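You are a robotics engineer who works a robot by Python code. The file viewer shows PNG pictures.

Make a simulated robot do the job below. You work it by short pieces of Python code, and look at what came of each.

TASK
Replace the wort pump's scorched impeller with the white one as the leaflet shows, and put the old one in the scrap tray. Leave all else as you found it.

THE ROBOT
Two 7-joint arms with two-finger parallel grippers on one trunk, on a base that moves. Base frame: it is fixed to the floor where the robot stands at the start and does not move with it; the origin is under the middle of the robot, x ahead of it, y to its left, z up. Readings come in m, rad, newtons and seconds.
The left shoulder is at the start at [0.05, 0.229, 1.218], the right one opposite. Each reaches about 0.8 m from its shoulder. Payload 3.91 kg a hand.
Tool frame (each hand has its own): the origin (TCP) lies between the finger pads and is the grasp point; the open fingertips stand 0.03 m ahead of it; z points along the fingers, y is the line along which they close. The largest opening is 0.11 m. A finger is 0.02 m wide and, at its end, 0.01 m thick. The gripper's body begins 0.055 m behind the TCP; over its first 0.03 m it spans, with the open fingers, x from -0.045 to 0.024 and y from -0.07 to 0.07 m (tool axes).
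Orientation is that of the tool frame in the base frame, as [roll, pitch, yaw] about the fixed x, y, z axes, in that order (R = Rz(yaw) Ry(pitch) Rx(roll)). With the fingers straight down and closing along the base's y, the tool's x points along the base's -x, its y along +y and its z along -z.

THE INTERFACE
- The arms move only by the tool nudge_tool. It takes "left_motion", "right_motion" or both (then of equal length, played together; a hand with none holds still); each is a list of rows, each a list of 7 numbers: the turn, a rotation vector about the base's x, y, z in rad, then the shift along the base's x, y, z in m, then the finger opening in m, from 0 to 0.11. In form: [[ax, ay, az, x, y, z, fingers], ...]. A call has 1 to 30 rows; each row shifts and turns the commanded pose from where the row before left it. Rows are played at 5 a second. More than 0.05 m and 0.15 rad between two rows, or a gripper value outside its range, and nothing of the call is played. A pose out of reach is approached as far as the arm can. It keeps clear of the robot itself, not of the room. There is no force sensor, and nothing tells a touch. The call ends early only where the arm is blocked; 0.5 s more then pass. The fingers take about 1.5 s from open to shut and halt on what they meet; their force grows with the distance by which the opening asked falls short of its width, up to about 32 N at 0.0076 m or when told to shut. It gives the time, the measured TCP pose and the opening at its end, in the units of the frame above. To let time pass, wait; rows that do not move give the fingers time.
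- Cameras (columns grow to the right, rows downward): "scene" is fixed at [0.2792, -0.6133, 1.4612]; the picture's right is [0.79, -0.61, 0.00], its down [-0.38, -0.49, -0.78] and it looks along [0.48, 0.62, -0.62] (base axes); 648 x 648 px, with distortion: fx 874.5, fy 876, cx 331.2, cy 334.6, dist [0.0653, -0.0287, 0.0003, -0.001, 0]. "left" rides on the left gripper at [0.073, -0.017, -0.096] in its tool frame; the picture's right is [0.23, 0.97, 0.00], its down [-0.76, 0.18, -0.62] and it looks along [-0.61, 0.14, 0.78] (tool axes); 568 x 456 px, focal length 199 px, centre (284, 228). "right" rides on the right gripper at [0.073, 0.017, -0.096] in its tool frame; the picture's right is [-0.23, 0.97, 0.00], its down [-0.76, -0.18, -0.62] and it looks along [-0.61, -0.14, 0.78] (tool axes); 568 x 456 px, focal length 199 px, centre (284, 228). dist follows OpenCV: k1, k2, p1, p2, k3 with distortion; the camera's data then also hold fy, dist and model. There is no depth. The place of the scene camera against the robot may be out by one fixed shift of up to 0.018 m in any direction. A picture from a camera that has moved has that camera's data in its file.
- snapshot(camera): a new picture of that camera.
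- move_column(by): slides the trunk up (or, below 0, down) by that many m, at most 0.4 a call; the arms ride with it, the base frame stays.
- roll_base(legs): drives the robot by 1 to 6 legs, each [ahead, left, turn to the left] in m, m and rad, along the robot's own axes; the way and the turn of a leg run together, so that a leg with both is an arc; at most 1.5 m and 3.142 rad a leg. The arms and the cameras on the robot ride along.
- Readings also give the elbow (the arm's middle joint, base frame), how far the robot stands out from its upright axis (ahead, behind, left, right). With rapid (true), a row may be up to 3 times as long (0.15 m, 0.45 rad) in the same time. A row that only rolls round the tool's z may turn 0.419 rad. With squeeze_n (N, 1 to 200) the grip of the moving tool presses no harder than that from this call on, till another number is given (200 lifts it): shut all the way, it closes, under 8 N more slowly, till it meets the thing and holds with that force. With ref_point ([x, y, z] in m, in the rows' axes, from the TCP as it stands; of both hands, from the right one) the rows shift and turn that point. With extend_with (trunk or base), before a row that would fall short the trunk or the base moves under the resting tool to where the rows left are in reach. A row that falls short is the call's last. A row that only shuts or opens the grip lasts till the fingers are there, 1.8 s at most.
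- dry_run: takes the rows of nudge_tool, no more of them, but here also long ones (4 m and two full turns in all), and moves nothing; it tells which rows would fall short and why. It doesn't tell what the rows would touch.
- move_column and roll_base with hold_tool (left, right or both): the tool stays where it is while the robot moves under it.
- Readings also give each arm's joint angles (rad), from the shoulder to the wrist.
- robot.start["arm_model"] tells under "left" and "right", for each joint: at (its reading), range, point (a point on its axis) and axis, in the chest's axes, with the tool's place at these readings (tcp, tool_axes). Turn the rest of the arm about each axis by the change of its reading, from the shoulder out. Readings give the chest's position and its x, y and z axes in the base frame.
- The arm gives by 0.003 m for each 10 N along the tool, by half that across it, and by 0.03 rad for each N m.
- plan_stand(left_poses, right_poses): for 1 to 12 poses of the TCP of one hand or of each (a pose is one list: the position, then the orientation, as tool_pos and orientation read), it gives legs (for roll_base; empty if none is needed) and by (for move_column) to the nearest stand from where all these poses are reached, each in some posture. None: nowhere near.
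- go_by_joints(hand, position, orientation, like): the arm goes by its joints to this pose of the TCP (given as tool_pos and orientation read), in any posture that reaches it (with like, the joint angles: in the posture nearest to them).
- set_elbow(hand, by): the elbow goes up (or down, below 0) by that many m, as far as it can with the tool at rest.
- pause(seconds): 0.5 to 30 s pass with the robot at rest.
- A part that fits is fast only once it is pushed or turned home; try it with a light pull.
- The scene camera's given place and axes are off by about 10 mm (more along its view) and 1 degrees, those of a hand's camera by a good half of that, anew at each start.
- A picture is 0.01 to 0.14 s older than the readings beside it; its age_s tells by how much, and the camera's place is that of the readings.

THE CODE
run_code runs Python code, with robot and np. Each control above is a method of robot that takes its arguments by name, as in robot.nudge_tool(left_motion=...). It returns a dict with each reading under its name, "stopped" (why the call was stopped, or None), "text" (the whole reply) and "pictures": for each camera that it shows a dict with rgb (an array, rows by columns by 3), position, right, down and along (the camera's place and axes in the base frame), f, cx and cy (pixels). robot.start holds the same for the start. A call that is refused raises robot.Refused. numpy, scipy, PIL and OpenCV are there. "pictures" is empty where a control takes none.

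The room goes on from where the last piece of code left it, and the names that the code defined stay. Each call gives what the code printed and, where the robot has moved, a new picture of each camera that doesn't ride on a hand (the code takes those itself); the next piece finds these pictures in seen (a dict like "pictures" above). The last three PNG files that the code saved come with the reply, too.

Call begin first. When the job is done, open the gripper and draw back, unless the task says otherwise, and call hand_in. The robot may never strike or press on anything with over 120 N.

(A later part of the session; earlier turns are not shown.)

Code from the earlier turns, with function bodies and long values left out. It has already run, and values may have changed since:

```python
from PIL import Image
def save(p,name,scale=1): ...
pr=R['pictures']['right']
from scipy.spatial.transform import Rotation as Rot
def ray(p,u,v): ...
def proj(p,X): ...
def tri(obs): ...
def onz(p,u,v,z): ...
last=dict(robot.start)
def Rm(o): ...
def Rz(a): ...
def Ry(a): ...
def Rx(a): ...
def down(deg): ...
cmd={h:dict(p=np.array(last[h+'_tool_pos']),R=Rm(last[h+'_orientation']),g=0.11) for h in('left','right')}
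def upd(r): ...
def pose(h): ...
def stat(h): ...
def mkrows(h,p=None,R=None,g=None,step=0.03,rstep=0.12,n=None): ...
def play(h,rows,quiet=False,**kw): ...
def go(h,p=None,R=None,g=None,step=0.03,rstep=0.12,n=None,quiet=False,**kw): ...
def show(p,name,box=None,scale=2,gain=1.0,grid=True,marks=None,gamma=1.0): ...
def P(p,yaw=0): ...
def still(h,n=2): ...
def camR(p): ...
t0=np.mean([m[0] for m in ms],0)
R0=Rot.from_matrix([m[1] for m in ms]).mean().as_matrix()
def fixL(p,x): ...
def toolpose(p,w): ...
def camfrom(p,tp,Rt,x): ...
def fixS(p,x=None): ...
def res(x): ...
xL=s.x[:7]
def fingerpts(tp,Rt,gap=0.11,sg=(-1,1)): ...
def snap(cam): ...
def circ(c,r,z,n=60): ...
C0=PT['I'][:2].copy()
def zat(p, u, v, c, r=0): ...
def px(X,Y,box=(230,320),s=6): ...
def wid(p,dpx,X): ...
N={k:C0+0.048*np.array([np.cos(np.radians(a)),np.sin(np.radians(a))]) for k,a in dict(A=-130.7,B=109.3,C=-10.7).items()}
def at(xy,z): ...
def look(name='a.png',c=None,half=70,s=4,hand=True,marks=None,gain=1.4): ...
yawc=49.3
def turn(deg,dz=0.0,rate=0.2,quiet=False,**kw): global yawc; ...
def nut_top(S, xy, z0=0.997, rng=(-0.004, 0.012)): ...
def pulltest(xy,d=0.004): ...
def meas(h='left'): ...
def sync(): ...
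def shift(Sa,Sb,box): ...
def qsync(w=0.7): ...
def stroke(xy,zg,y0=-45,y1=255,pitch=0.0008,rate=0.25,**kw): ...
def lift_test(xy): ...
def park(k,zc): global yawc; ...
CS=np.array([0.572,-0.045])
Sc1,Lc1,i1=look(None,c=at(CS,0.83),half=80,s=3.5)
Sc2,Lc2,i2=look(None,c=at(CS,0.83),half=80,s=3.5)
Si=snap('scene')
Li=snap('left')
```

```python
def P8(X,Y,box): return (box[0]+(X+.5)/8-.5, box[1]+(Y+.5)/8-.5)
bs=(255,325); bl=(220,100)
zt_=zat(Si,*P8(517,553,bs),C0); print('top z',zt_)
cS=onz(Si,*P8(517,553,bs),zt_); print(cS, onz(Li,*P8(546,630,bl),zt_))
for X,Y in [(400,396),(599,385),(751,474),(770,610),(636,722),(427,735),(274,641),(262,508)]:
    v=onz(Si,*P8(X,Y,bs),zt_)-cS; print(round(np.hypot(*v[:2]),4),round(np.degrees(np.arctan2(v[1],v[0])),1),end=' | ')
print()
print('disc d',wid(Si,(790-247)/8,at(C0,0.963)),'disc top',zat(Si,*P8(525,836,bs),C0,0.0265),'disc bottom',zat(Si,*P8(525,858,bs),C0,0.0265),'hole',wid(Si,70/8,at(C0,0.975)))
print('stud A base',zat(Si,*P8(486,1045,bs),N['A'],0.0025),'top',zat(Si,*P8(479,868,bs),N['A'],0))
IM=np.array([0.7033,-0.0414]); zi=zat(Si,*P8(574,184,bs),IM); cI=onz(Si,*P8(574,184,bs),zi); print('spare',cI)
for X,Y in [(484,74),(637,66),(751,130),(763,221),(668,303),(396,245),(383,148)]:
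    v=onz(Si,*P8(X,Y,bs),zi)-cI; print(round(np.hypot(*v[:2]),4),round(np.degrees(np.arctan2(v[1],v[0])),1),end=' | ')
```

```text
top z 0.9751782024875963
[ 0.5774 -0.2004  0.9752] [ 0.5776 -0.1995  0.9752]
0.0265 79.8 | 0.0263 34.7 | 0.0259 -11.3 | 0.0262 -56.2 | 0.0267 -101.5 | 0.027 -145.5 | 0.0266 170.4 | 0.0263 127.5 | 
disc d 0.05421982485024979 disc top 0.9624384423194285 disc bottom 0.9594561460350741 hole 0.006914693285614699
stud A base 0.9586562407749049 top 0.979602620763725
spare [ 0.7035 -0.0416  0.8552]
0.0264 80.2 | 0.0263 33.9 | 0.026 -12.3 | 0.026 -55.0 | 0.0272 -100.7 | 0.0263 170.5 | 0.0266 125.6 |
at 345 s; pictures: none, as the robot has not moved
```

```python
C1=np.array([0.5774,-0.2002])
turn(-10.5-yawc,rate=0.2,quiet=True); still('left',1); qsync()
go('left',at(C1,1.015),down(yawc),g=0.064,step=0.01); still('left',1); qsync(0.5)
_,_,i1=look(None,c=at(C1,0.975),half=70,s=4)
go('left',at(C1,0.9945),down(yawc),step=0.006); still('left',1); print(meas()[0])
_,_,i2=look(None,c=at(C1,0.975),half=70,s=4)
Image.fromarray(np.vstack([i1,i2])).save('a.png')
```

```text
left t 348.0 pos [ 0.5772 -0.1992  1.0136] err mm [-0.2  1.  -1.4] rot err deg [0.12 0.15 0.1 ] gap 0.0639 stop None 
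   q [1.457, 0.834, -1.475, 1.916, -1.635, 1.611, -2.126] elbow [0.4494, 0.0764, 1.1947]
left t 349.5 pos [ 0.5772 -0.201   0.9949] err mm [-0.2 -0.8  0.4] rot err deg [ 0.12  0.15 -0.02] gap 0.0639 stop None 
   q [1.422, 0.831, -1.494, 1.913, -1.674, 1.576, -2.126] elbow [0.4502, 0.0715, 1.1867]
[ 0.5774 -0.2008  0.9949]
at 350 s; pictures: scene, a.png
```

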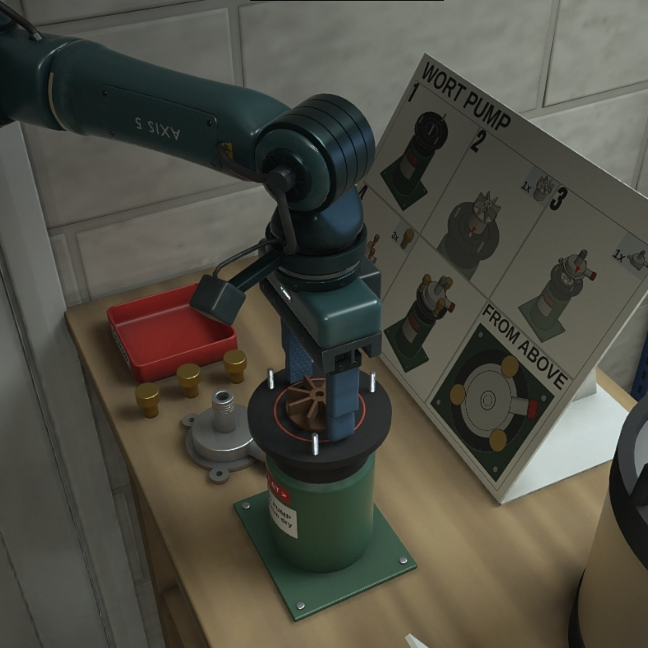

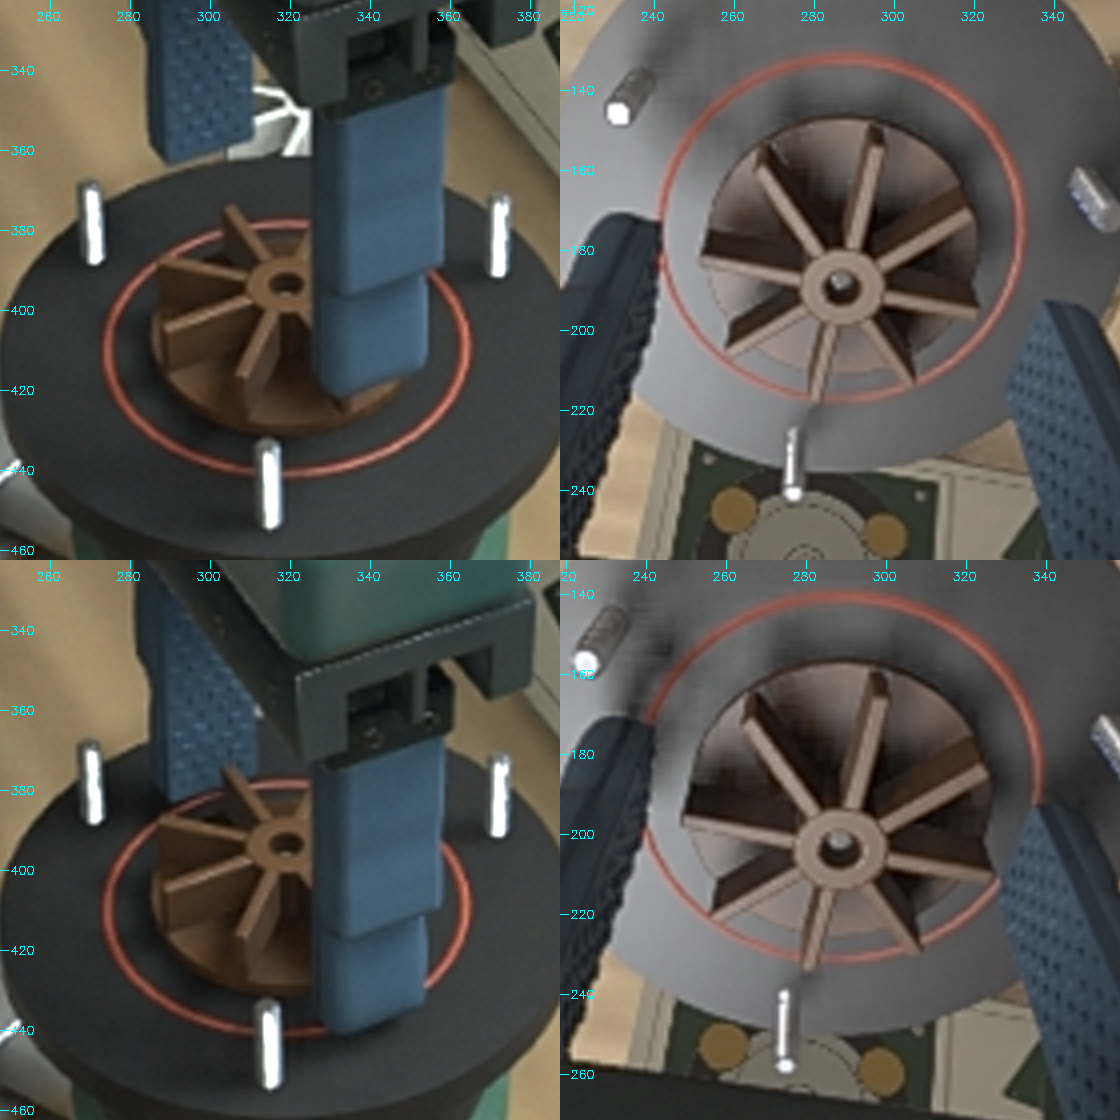

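```python
go('left',at(C1,0.9938),quiet=True)
go('left',g=0.0,quiet=True,squeeze_n=25); still('left',2); stat('left')
Sio,Lio,i1=look(None,c=at(C1,0.975),half=70,s=4); imp_ref=meas(); print(imp_ref[0])
for z in (0.997,1.000,1.004):
    go('left',at(C1,z),step=0.002,quiet=True); still('left',1); print(z,meas()[0],last['left_finger_gap'])
_,_,i2=look(None,c=at(C1,0.975),half=70,s=4)
Image.fromarray(np.vstack([i1,i2])).save('a.png')
```

```text
left t 351.8 pos [ 0.5776 -0.1996  0.9946] err mm [0.2 0.6 0.8] rot err deg [0.23 0.13 0.1 ] gap 0.0534 stop None 
   q [1.421, 0.831, -1.496, 1.913, -1.677, 1.576, -2.126] elbow [0.4478, 0.0734, 1.1873]
[ 0.5776 -0.201   0.9945]
0.997 [ 0.5767 -0.2     0.9978] 0.0534
1.0 [ 0.5772 -0.2001  1.0008] 0.0534
1.004 [ 0.5771 -0.1999  1.0042] 0.0534
at 355 s; pictures: scene, a.png
```

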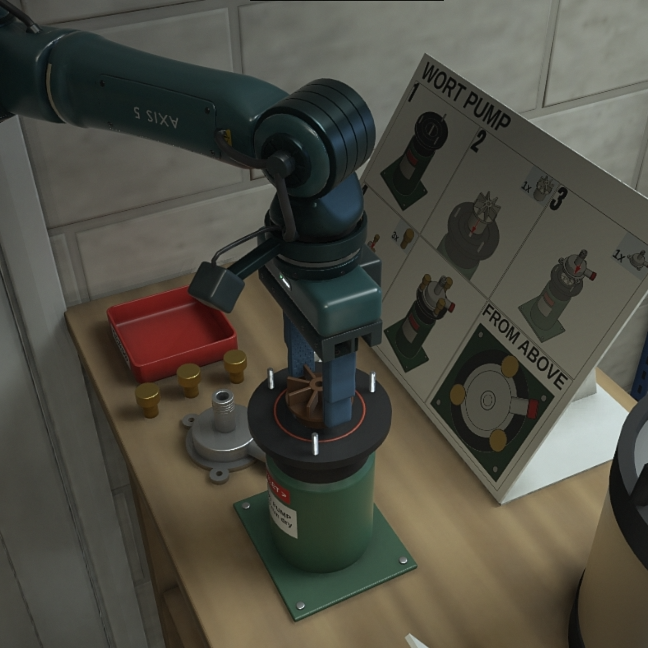

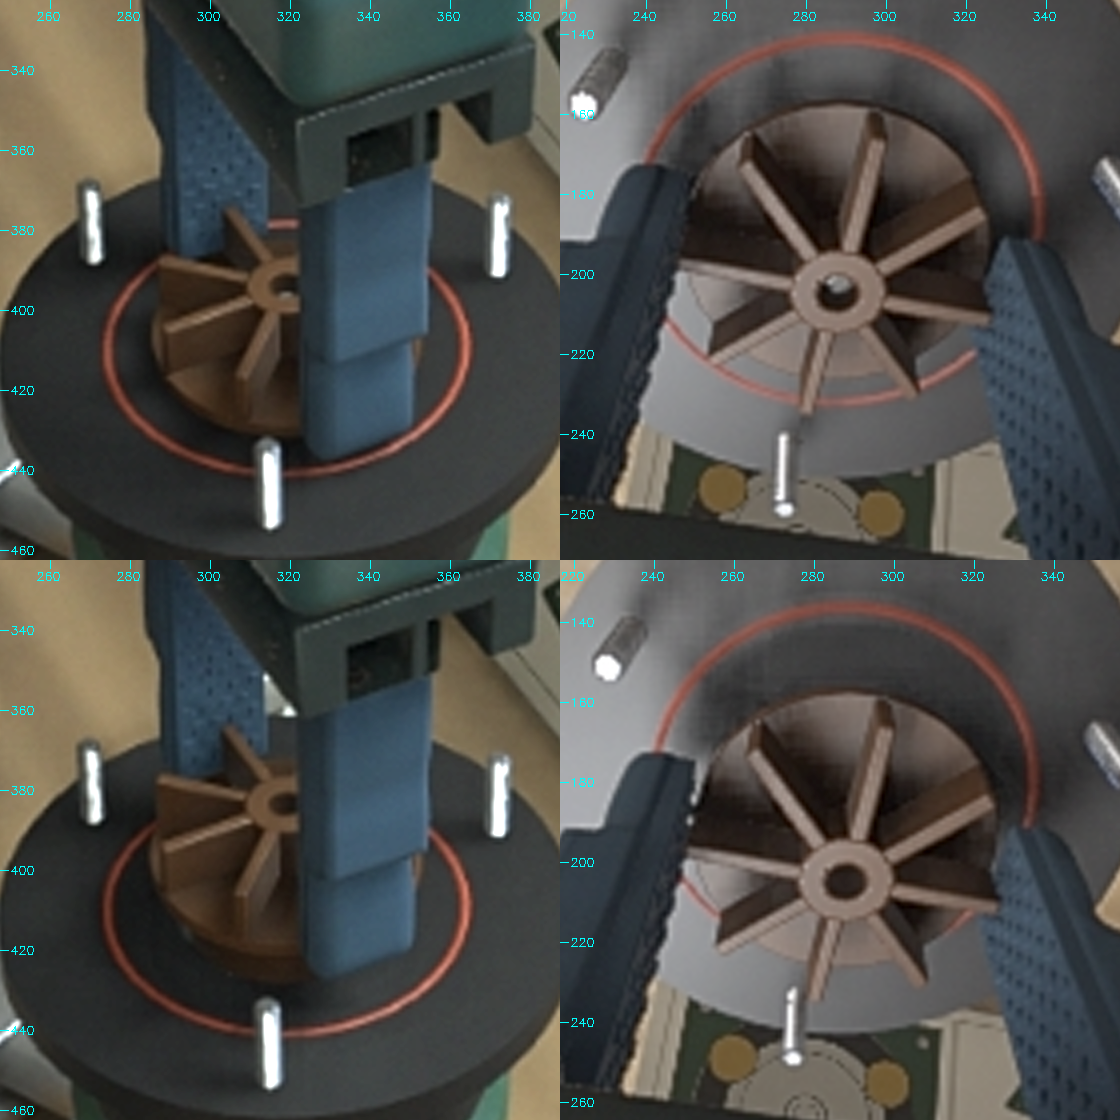

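```python
guide={}
tiles=[]
for z in (1.02,1.035,1.045,1.07):
    go('left',at(C1,z),step=0.004,quiet=True); still('left',1); print(z,meas()[0],last['left_finger_gap'])
    a_,b_,im=look(None,c=at(C1,0.985),half=70,s=4); guide[z]=(a_,b_); tiles.append(im)
Image.fromarray(np.vstack(tiles[:2])).save('a.png');Image.fromarray(np.vstack(tiles[2:])).save('b.png')
```

```text
1.02 [ 0.5758 -0.2     1.0206] 0.0534
1.035 [ 0.5773 -0.201   1.0356] 0.0534
1.045 [ 0.5762 -0.2006  1.045 ] 0.0534
1.07 [ 0.5768 -0.1994  1.0704] 0.0534
at 361 s; pictures: scene, a.png, b.png
```

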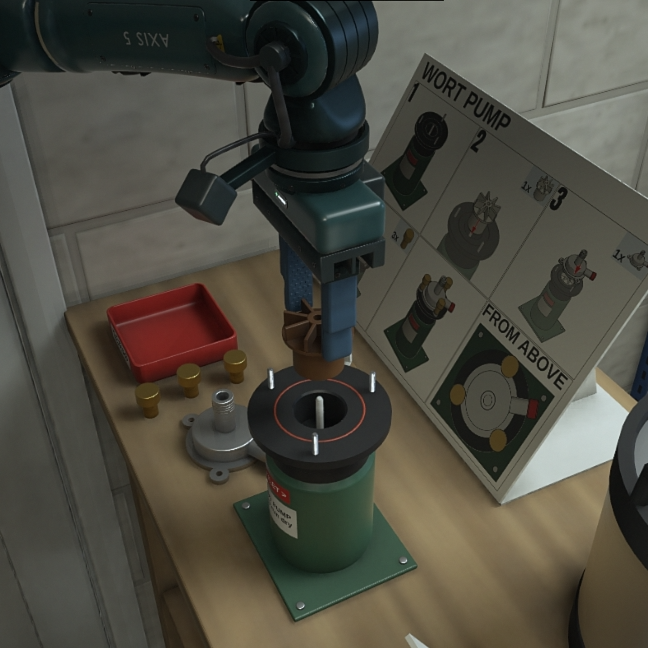

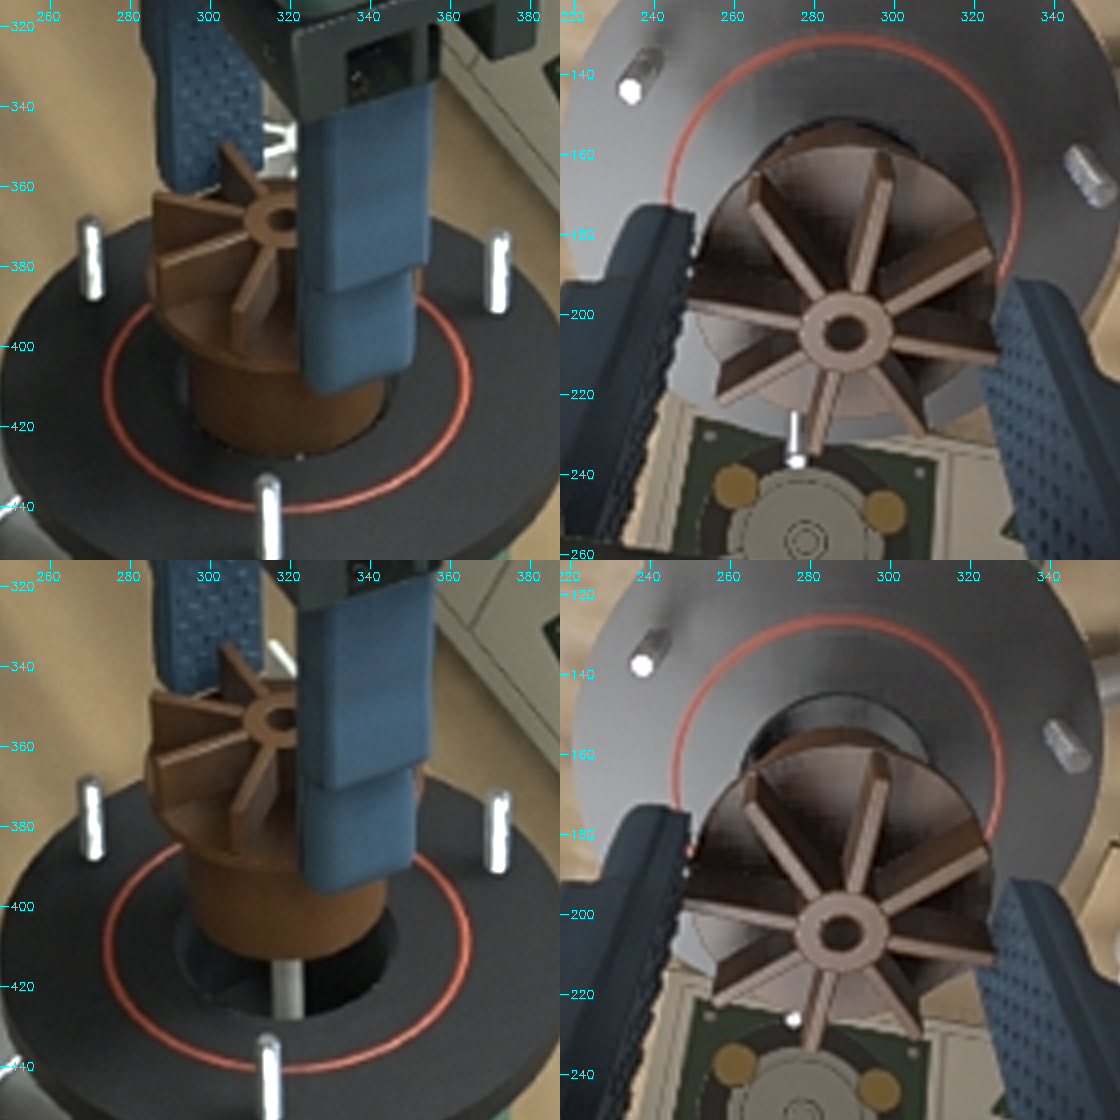

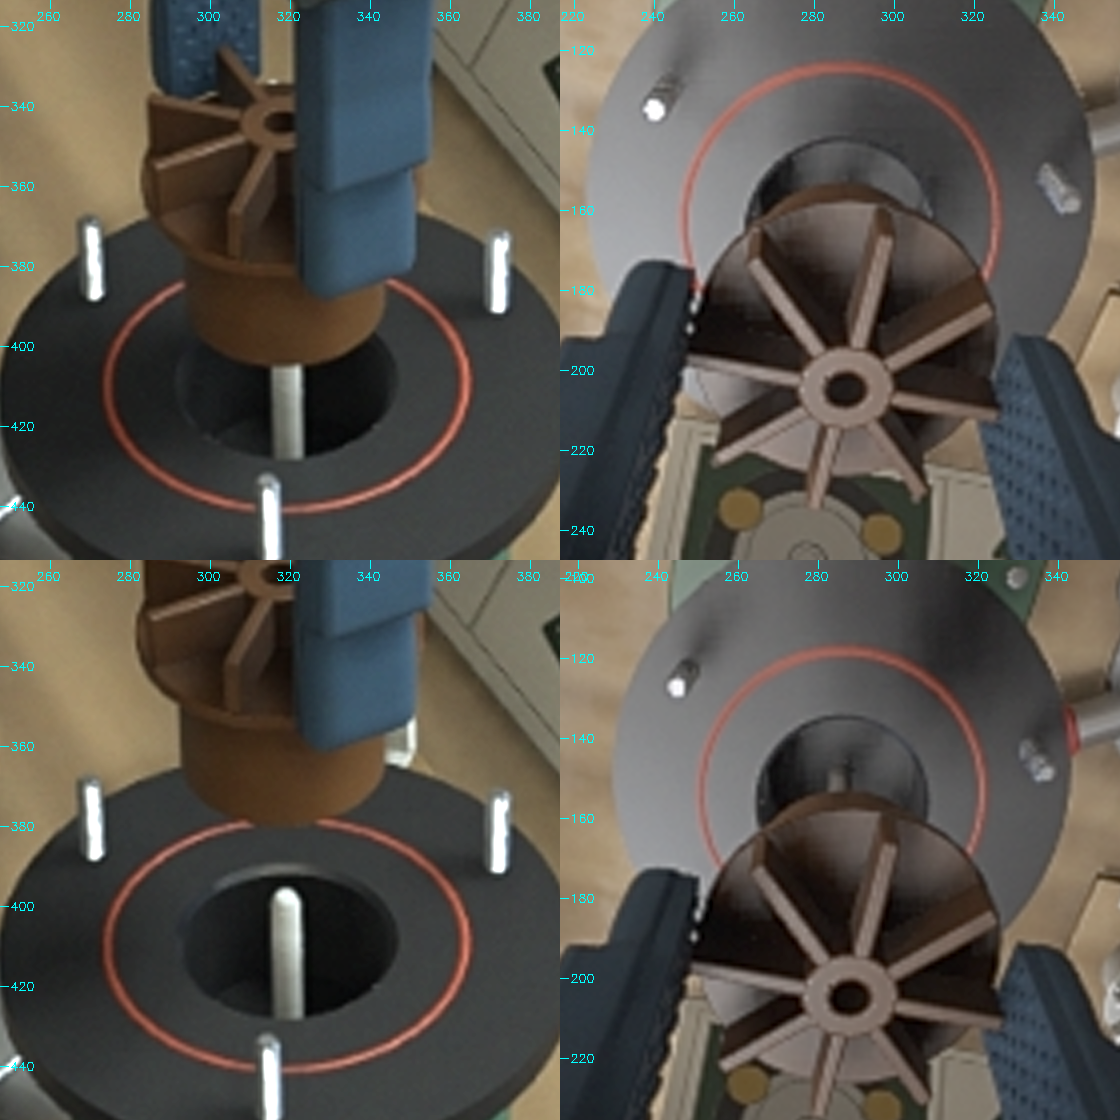

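```python
zb=zat(guide[1.07][0],318,380,[0.5768,-0.1994],0.02); print('bottom',zb,'offset',1.0704-zb,'shaft top',zat(guide[1.07][0],318.7,396.5,C1))
TR=np.array([0.612,0.130])
go('left',at(C1,1.09),quiet=True)
turn(20-yawc,rate=0.2,quiet=True)
go('left',[0.60,-0.03,1.07],step=0.02)
go('left',[0.61,0.06,1.0],step=0.02)
go('left',at(TR,0.93),step=0.02); still('left',1); qsync()
_=look('a.png',c=at(TR,0.85),half=100,s=3)
```

```text
bottom 1.0069352264913185 offset 0.06346477350868152 shaft top 0.9720156403650587
left t 365.1 pos [ 0.5993 -0.03    1.0706] err mm [-0.7  0.   0.6] rot err deg [-0.01  0.12 -0.14] gap 0.0534 stop None 
   q [1.536, 1.218, -1.398, 1.819, -1.546, 1.712, -2.073] elbow [0.3639, 0.1518, 1.2181]
left t 366.7 pos [0.6121 0.0605 0.9999] err mm [ 2.1  0.5 -0.1] rot err deg [-0.01  0.12 -0.14] gap 0.0534 stop None 
   q [1.389, 1.33, -1.443, 1.642, -1.616, 1.525, -2.363] elbow [0.3269, 0.1675, 1.2043]
left t 368.1 pos [0.6108 0.1282 0.9304] err mm [-1.2 -1.8  0.4] rot err deg [-0.01  0.12 -0.14] gap 0.0534 stop None 
   q [1.248, 1.346, -1.492, 1.431, -1.609, 1.33, -2.588] elbow [0.3225, 0.1696, 1.1935]
at 368 s; pictures: scene, a.png
```

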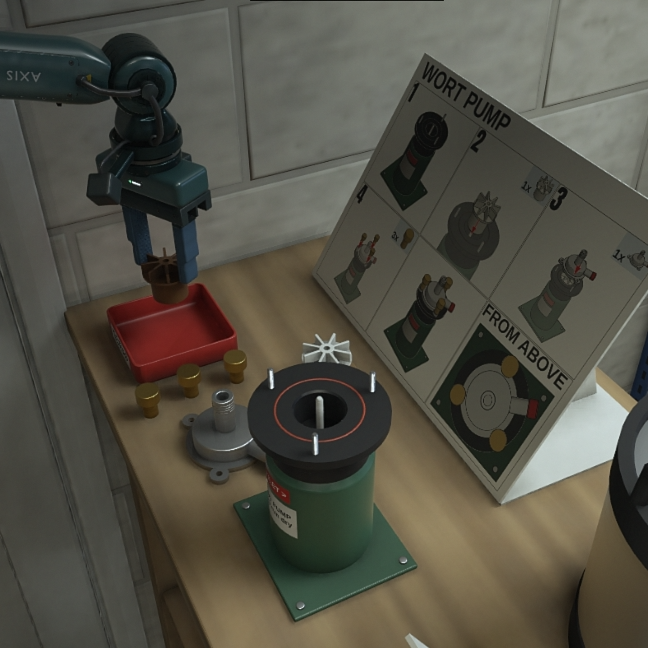

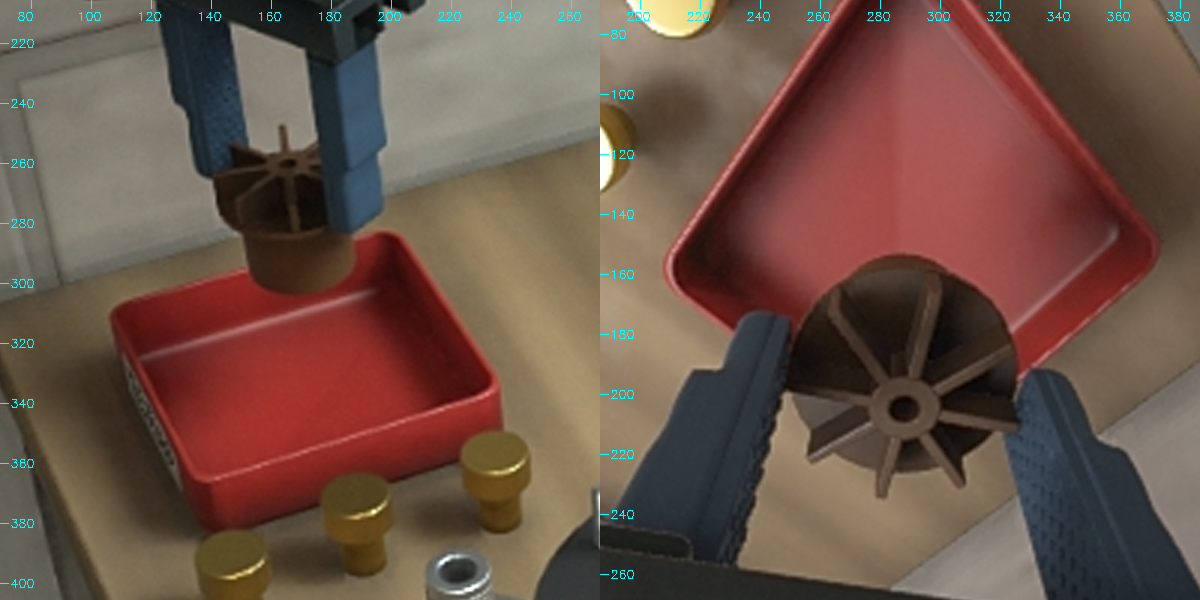

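```python
go('left',at(TR,0.875),down(yawc),step=0.012); still('left',1); qsync()
for z in (0.871,0.869,0.867,0.865):
    go('left',at(TR,z),quiet=True); still('left',1); m=meas()[0]; print(z,m)
    if m[2]-z>0.0017: break
_=look('a.png',c=at(TR,0.83),half=80,s=3.5)
Image.fromarray(show(pr,None,box=(490,150,568,180),scale=10,grid=False)[::-1,::-1]).save('b.png')
```

```text
left t 369.8 pos [0.6117 0.1297 0.8741] err mm [-0.3 -0.3 -0.9] rot err deg [-0.01  0.12 -0.14] gap 0.0534 stop None 
   q [1.143, 1.285, -1.524, 1.342, -1.607, 1.192, -2.613] elbow [0.3337, 0.1617, 1.1745]
0.871 [0.612  0.1313 0.8714]
0.869 [0.6122 0.1302 0.8682]
0.867 [0.613  0.1299 0.8677]
0.865 [0.6121 0.1306 0.8687]
at 373 s; pictures: scene, a.png, b.png
```

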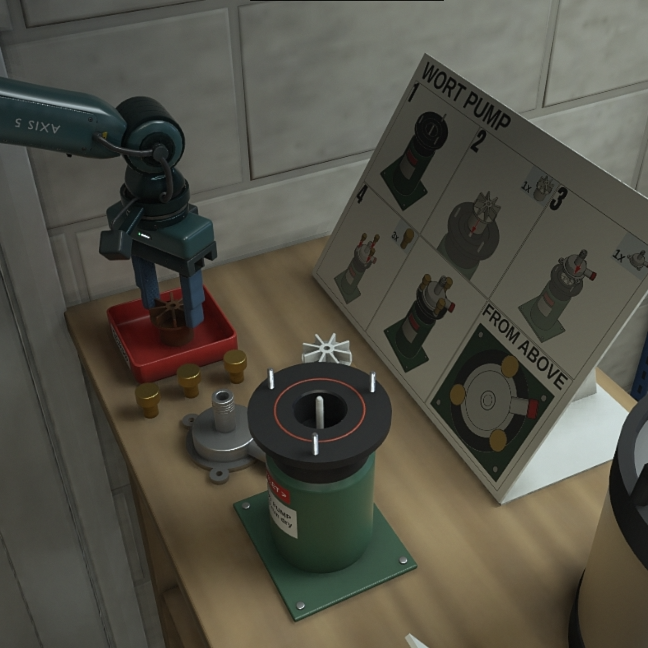

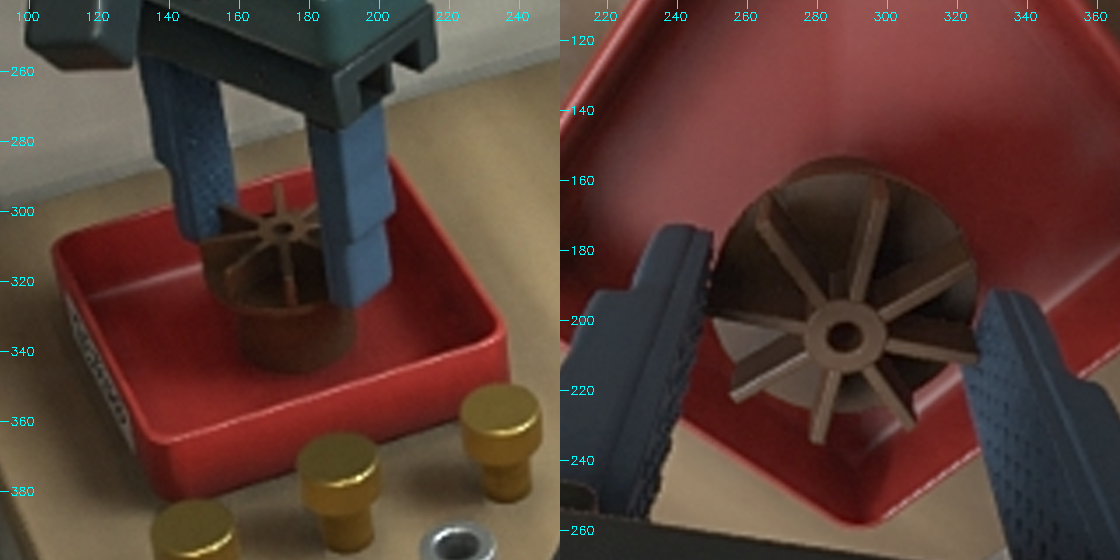

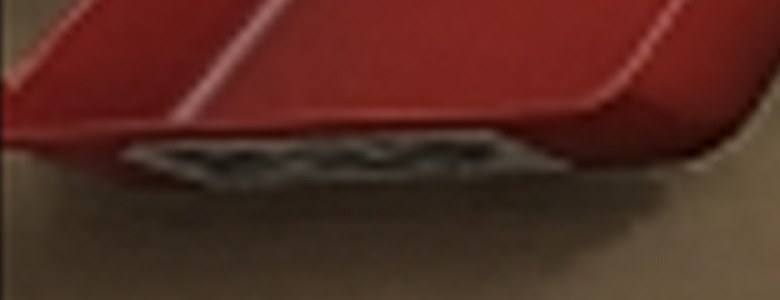

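```python
go('left',at(TR,0.867),quiet=True)
go('left',g=0.066,quiet=True); still('left',1); qsync()
go('left',at(TR,0.95),step=0.015,quiet=True)
IM=np.array([0.7034,-0.0415])
go('left',[0.66,0.03,0.96],step=0.025,quiet=True)
go('left',at(IM,0.94),step=0.025,quiet=True)
turn(-10.5-yawc,rate=0.2); still('left',1); qsync()
go('left',at(IM,0.90),down(yawc),step=0.012); still('left',1); qsync(0.5)
_=look('a.png',c=at(IM,0.855),half=70,s=4,marks=circ(IM,0.0265,0.855,24))
```

```text
left t 379.9 pos [ 0.7042 -0.0408  0.9385] err mm [ 0.8  0.7 -1.5] rot err deg [0.05 0.14 0.2 ] gap 0.0662 stop None 
   q [1.358, 0.888, -1.522, 1.276, -1.667, 1.424, -2.812] elbow [0.4358, 0.0884, 1.1752]
left t 381.4 pos [ 0.7031 -0.042   0.8993] err mm [-0.3 -0.5 -0.7] rot err deg [-0.06 -0.16  0.15] gap 0.0662 stop None 
   q [1.288, 0.867, -1.532, 1.236, -1.684, 1.339, -2.827] elbow [0.4354, 0.0803, 1.1591]
at 382 s; pictures: scene, a.png
```

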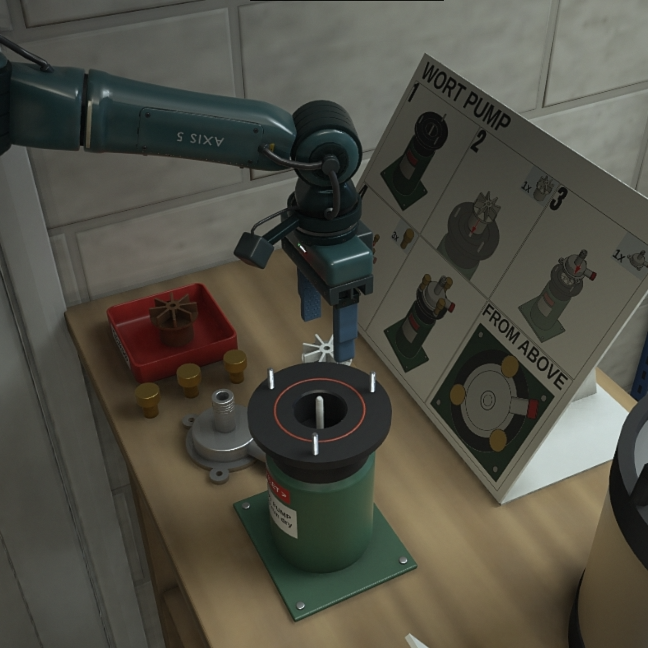

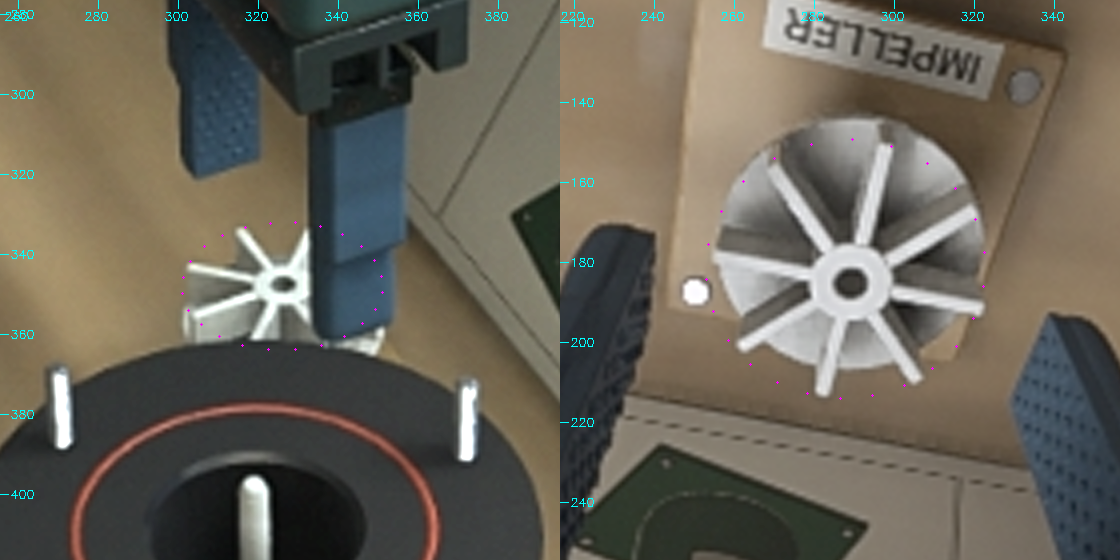

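```python
go('left',at(IM+[0,0.0005],0.8745),down(yawc),step=0.007); still('left',1); print(meas()[0])
Lw=snap('left')
bx=(235,150,340,245)
Image.fromarray(np.hstack([show(Lio,None,box=bx,scale=6),show(Lw,None,box=bx,scale=6)])).save('a.png')
```

```text
left t 382.9 pos [ 0.7037 -0.0404  0.8737] err mm [ 0.3  0.6 -0.8] rot err deg [-0.18 -0.14  0.15] gap 0.0662 stop None 
   q [1.246, 0.843, -1.541, 1.192, -1.695, 1.288, -2.843] elbow [0.4353, 0.076, 1.1516]
[ 0.7033 -0.0407  0.8743]
at 383 s; pictures: scene, a.png
```

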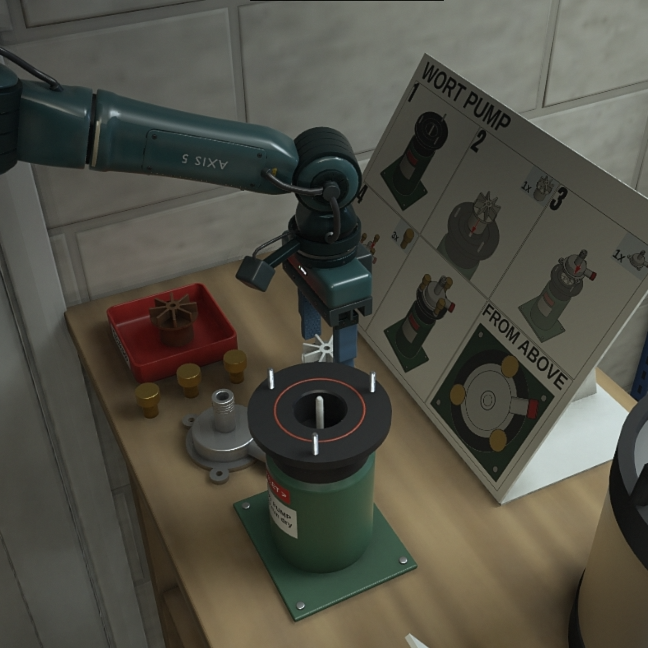

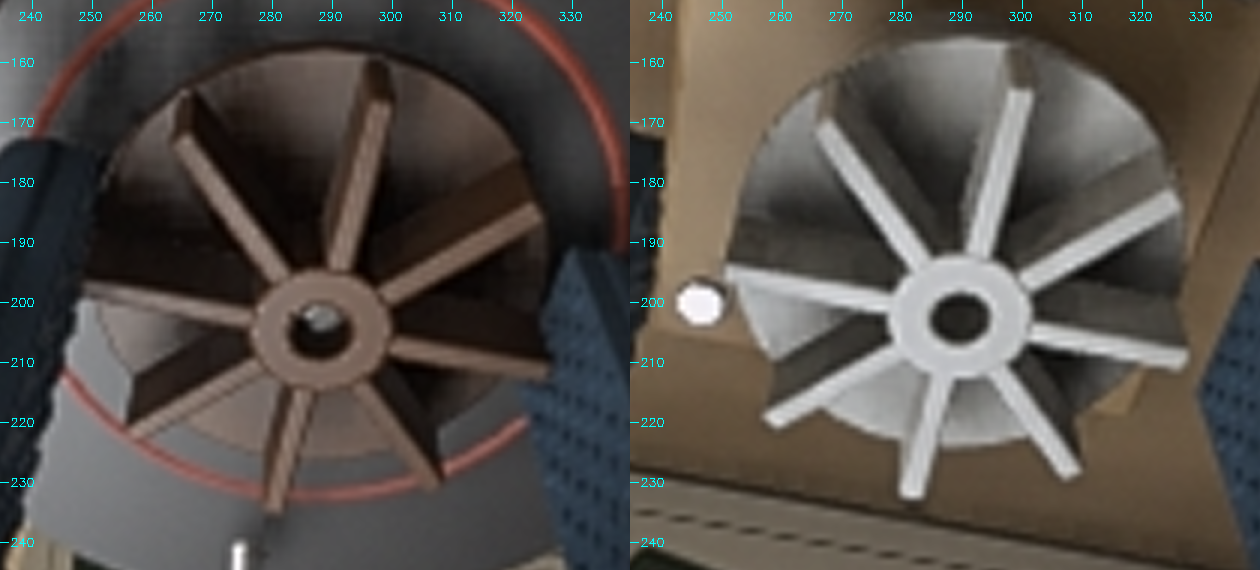

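```python
Rc_t=R0@Rot.from_rotvec(xL[3:6]).as_matrix(); tc_t=t0+xL[:3]
def tool_on_z(u,v,z):
    d=Rc_t@np.array([(u-284)/199.2,(v-228)/199.2,1]); return tc_t+d*(z-tc_t[2])/d[2]
def tool_proj(X):
    c=(np.atleast_2d(X)-tc_t)@Rc_t; return np.stack([284+199.2*c[:,0]/c[:,2],228+199.2*c[:,1]/c[:,2]],1)
a_=tool_on_z(288.2,204.3,0.0193); b_=tool_on_z(289.6,202.3,0.0193); print(a_,b_)
dv=cmd['left']['R']@(b_-a_); print(dv)
go('left',cmd['left']['p']+dv*0.8+[0,0,-0.0004],quiet=True); still('left',1)
go('left',g=0.0,quiet=True,squeeze_n=25); still('left',2); stat('left')
Lw=snap('left'); p0=cmd['left']['p'].copy()
for dz in (0.005,0.02,0.05):
    go('left',p0+[0,0,dz],step=0.004,quiet=True); still('left',1); print(dz,meas()[0],last['left_finger_gap'])
Lw2=snap('left')
Image.fromarray(np.hstack([show(Lw,None,box=bx,scale=6),show(Lw2,None,box=bx,scale=6)])).save('a.png')
```

```text
[-0.0015  0.0001  0.0193] [0.0002 0.0007 0.0193]
[-0.0016  0.0009  0.    ]
left t 385.4 pos [ 0.7021 -0.0396  0.8746] err mm [-0.1  0.7  0.5] rot err deg [0.24 0.19 0.1 ] gap 0.0532 stop None 
   q [1.246, 0.843, -1.543, 1.192, -1.695, 1.297, -2.841] elbow [0.4355, 0.0754, 1.1496]
0.005 [ 0.7014 -0.0403  0.8783] 0.0532
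0.02 [ 0.7019 -0.0398  0.8939] 0.0532
0.05 [ 0.7021 -0.0408  0.9246] 0.0532
at 390 s; pictures: scene, a.png
```

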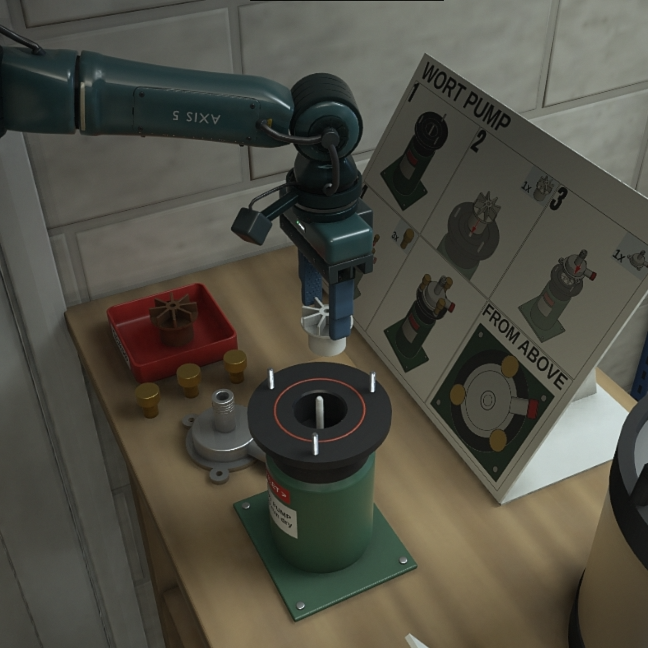

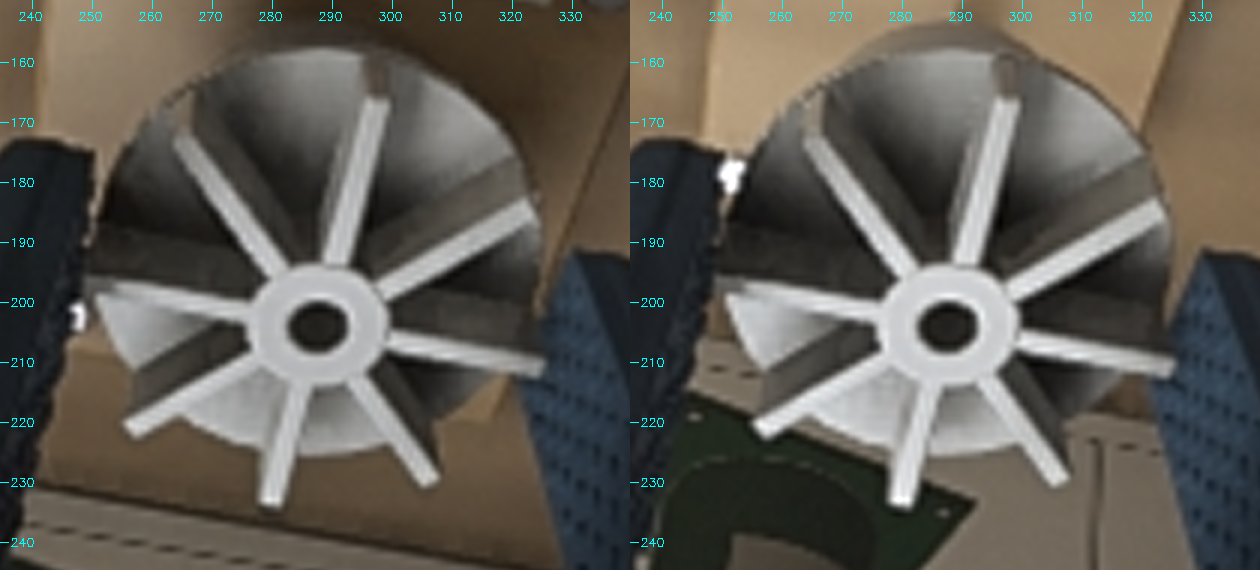

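```python
go('left',at(IM,1.08),step=0.025,quiet=True)
go('left',at(C1,1.08),step=0.025); still('left',1); qsync()
go('left',at(C1,1.055),down(yawc),step=0.01,quiet=True); still('left',1); qsync(0.5)
go('left',at(C1,1.045),down(yawc),step=0.005); still('left',1); m=meas()[0]; print(m)
mk=np.vstack([circ(C1,0.02,m[2]-0.0635,30),circ(C1,0.0267,m[2]-0.0193,30)])
Sx=snap('scene'); Lx=snap('left')
bs_=(270,315,370,435); bl_=(230,115,345,245)
Image.fromarray(np.hstack([show(guide[1.045][0],None,box=bs_,scale=6,gain=1.4,marks=proj(Sx,mk)),show(Sx,None,box=bs_,scale=6,marks=proj(Sx,mk))])).save('a.png')
Image.fromarray(np.hstack([show(guide[1.045][1],None,box=bl_,scale=5.4),show(Lx,None,box=bl_,scale=5.4)])).save('b.png')
```

```text
left t 394.3 pos [ 0.5773 -0.2     1.08  ] err mm [-0.1  0.2  0. ] rot err deg [0.24 0.19 0.1 ] gap 0.0532 stop None 
   q [1.599, 0.826, -1.438, 1.904, -1.501, 1.71, -2.119] elbow [0.4532, 0.0678, 1.227]
left t 396.9 pos [ 0.5776 -0.2002  1.0458] err mm [0.2 0.  0.8] rot err deg [-0.18 -0.14  0.15] gap 0.0532 stop None 
   q [1.529, 0.836, -1.471, 1.922, -1.576, 1.641, -2.121] elbow [0.4514, 0.0721, 1.2128]
[ 0.5777 -0.2011  1.0454]
at 397 s; pictures: scene, a.png, b.png
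```

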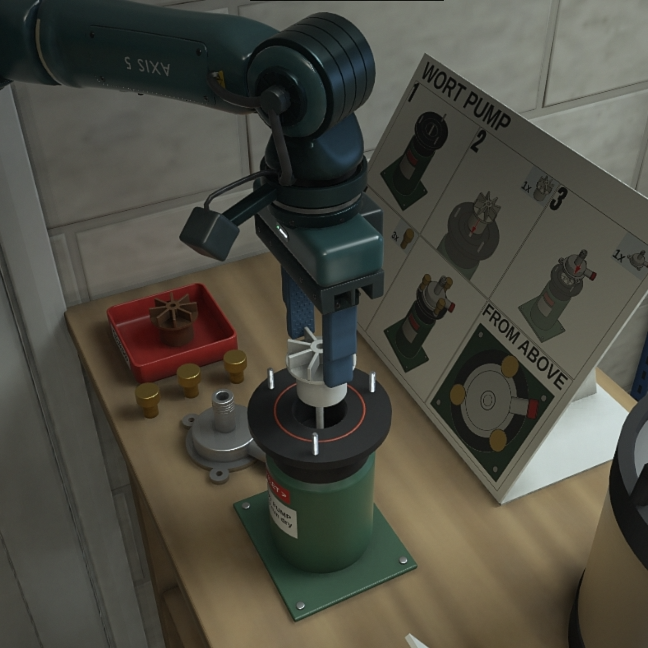

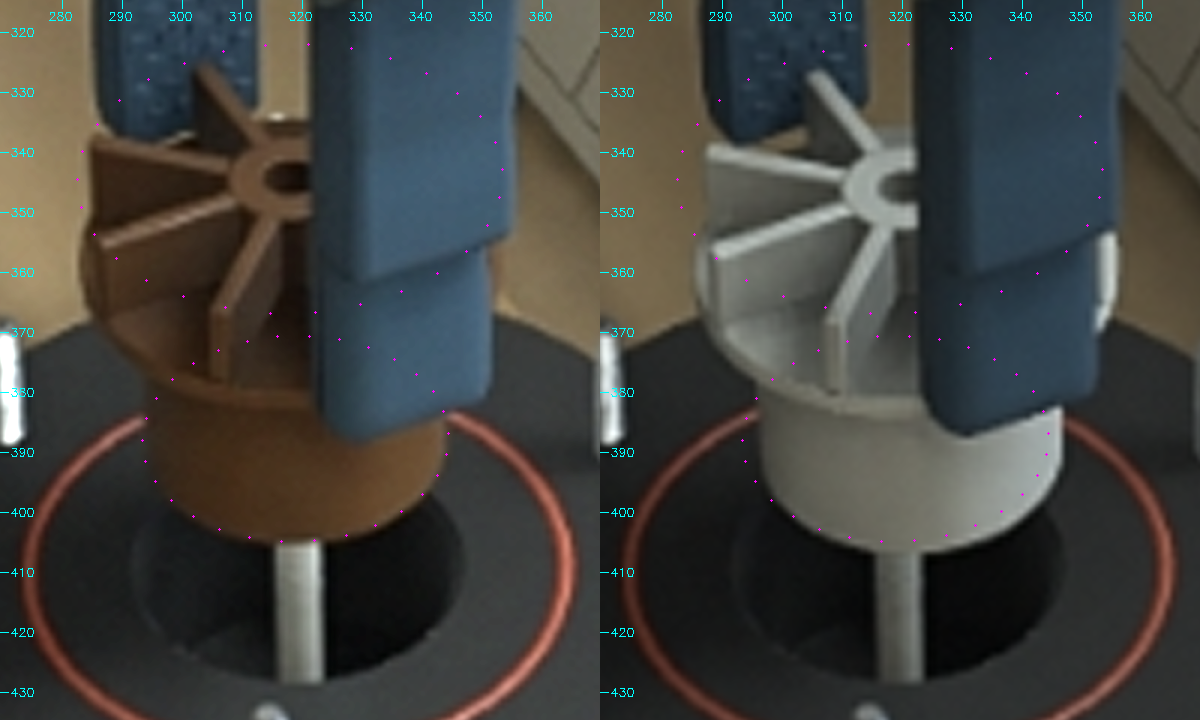

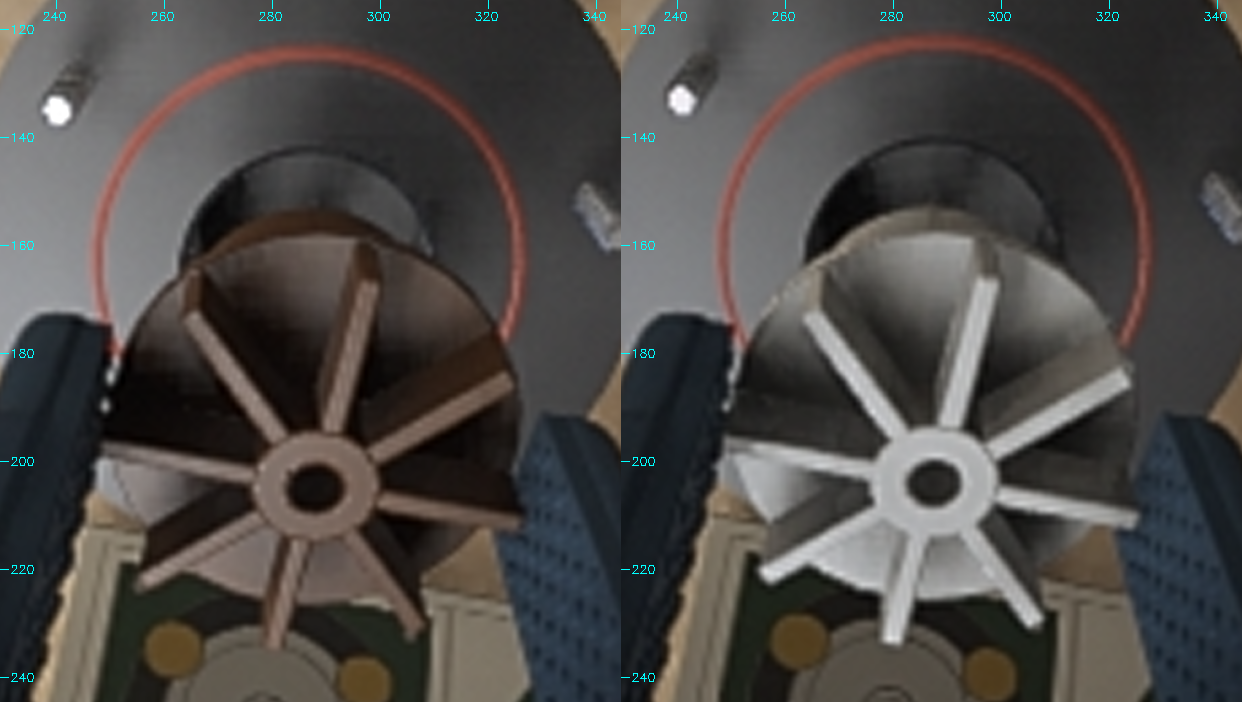

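```python
W=C1+np.array([-0.0019,0.0007])
go('left',at(W,1.041),step=0.003); still('left',1); m=meas()[0]; print(m)
def cmpimp():
    m=meas()[0]
    mk=np.vstack([circ(C1,0.02,m[2]-0.065,30),circ(C1,0.0267,m[2]-0.0208,30)])
    Sx=snap('scene'); Lx=snap('left')
    Image.fromarray(np.hstack([show(Sx,None,box=(270,320,370,440),scale=6,marks=proj(Sx,mk)),show(Lx,None,box=(230,120,345,240),scale=6,marks=proj(Lx,circ(C1,0.0365,0.9595,40)))])).save('a.png')
    return Sx,Lx
_=cmpimp()
```

```text
left t 398.1 pos [ 0.5754 -0.1994  1.0407] err mm [-0.1  0.1 -0.3] rot err deg [-0.2  -0.25  0.15] gap 0.0532 stop None 
   q [1.522, 0.845, -1.475, 1.934, -1.583, 1.634, -2.117] elbow [0.4475, 0.0766, 1.2101]
[ 0.5747 -0.1997  1.0413]
at 398 s; pictures: scene, a.png
```

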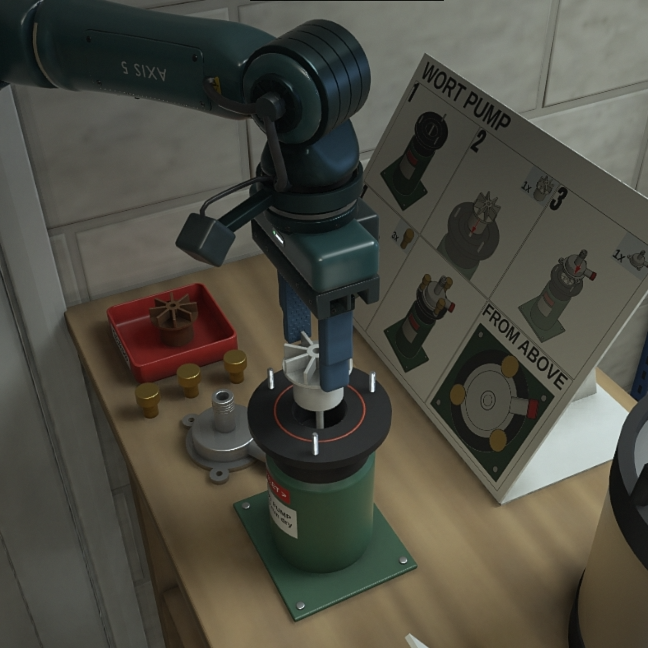

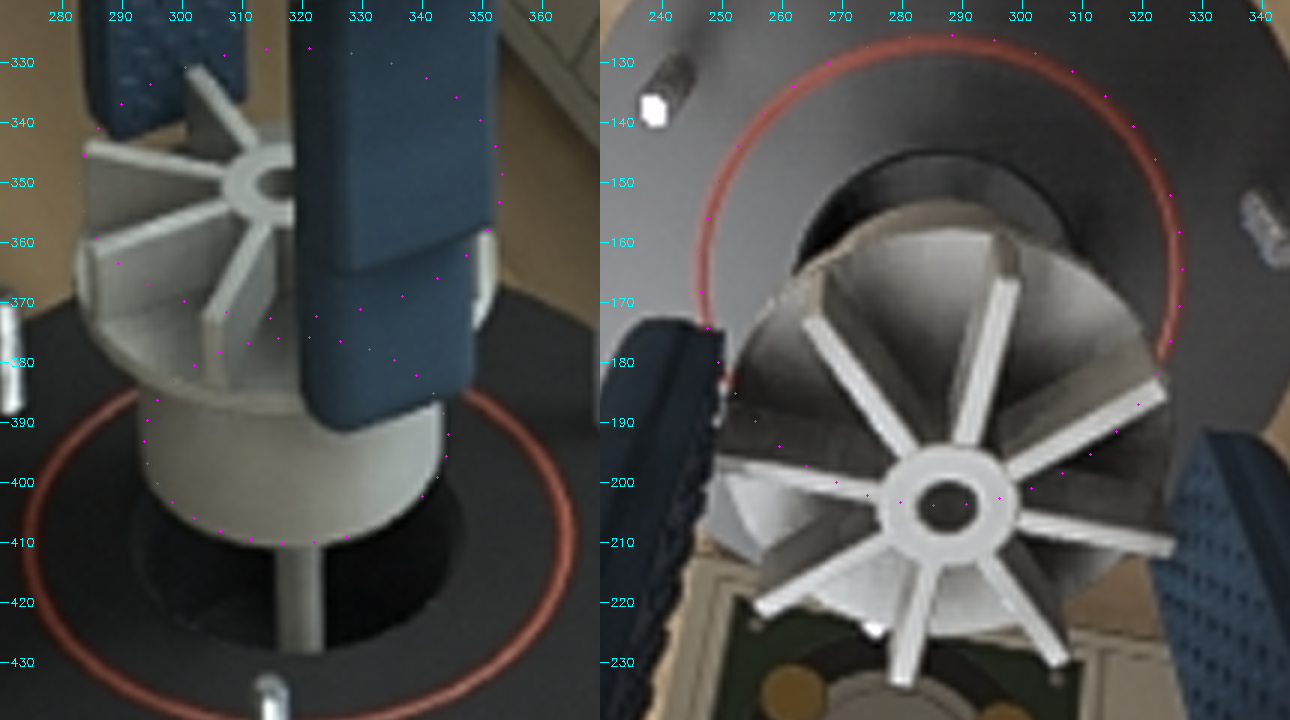

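```python
W=W+np.array([0.0004,-0.0001])
def descend(xy,zs,tol=0.002,step=0.002):
    for z in zs:
        go('left',at(xy,z),step=step,quiet=True); still('left',1); m=meas()[0]; print(round(z,4),m,last['left_finger_gap'])
        if m[2]-z>tol: print('held up'); return False
    return True
descend(W,[1.038,1.035,1.032,1.029,1.025,1.02,1.014,1.008,1.002,0.999])
_=cmpimp()
```

```text
1.038 [ 0.5755 -0.1993  1.0379] 0.0532
1.035 [ 0.5762 -0.1996  1.0353] 0.0532
1.032 [ 0.5757 -0.1992  1.0312] 0.0532
1.029 [ 0.5758 -0.2003  1.0283] 0.0532
1.025 [ 0.5764 -0.1997  1.0253] 0.0532
1.02 [ 0.5763 -0.1996  1.0204] 0.0532
1.014 [ 0.5768 -0.2009  1.0136] 0.0532
1.008 [ 0.5767 -0.2001  1.0079] 0.0532
1.002 [ 0.5758 -0.2004  1.0023] 0.0532
0.999 [ 0.5754 -0.1994  0.9988] 0.0532
at 410 s; pictures: scene, a.png
```

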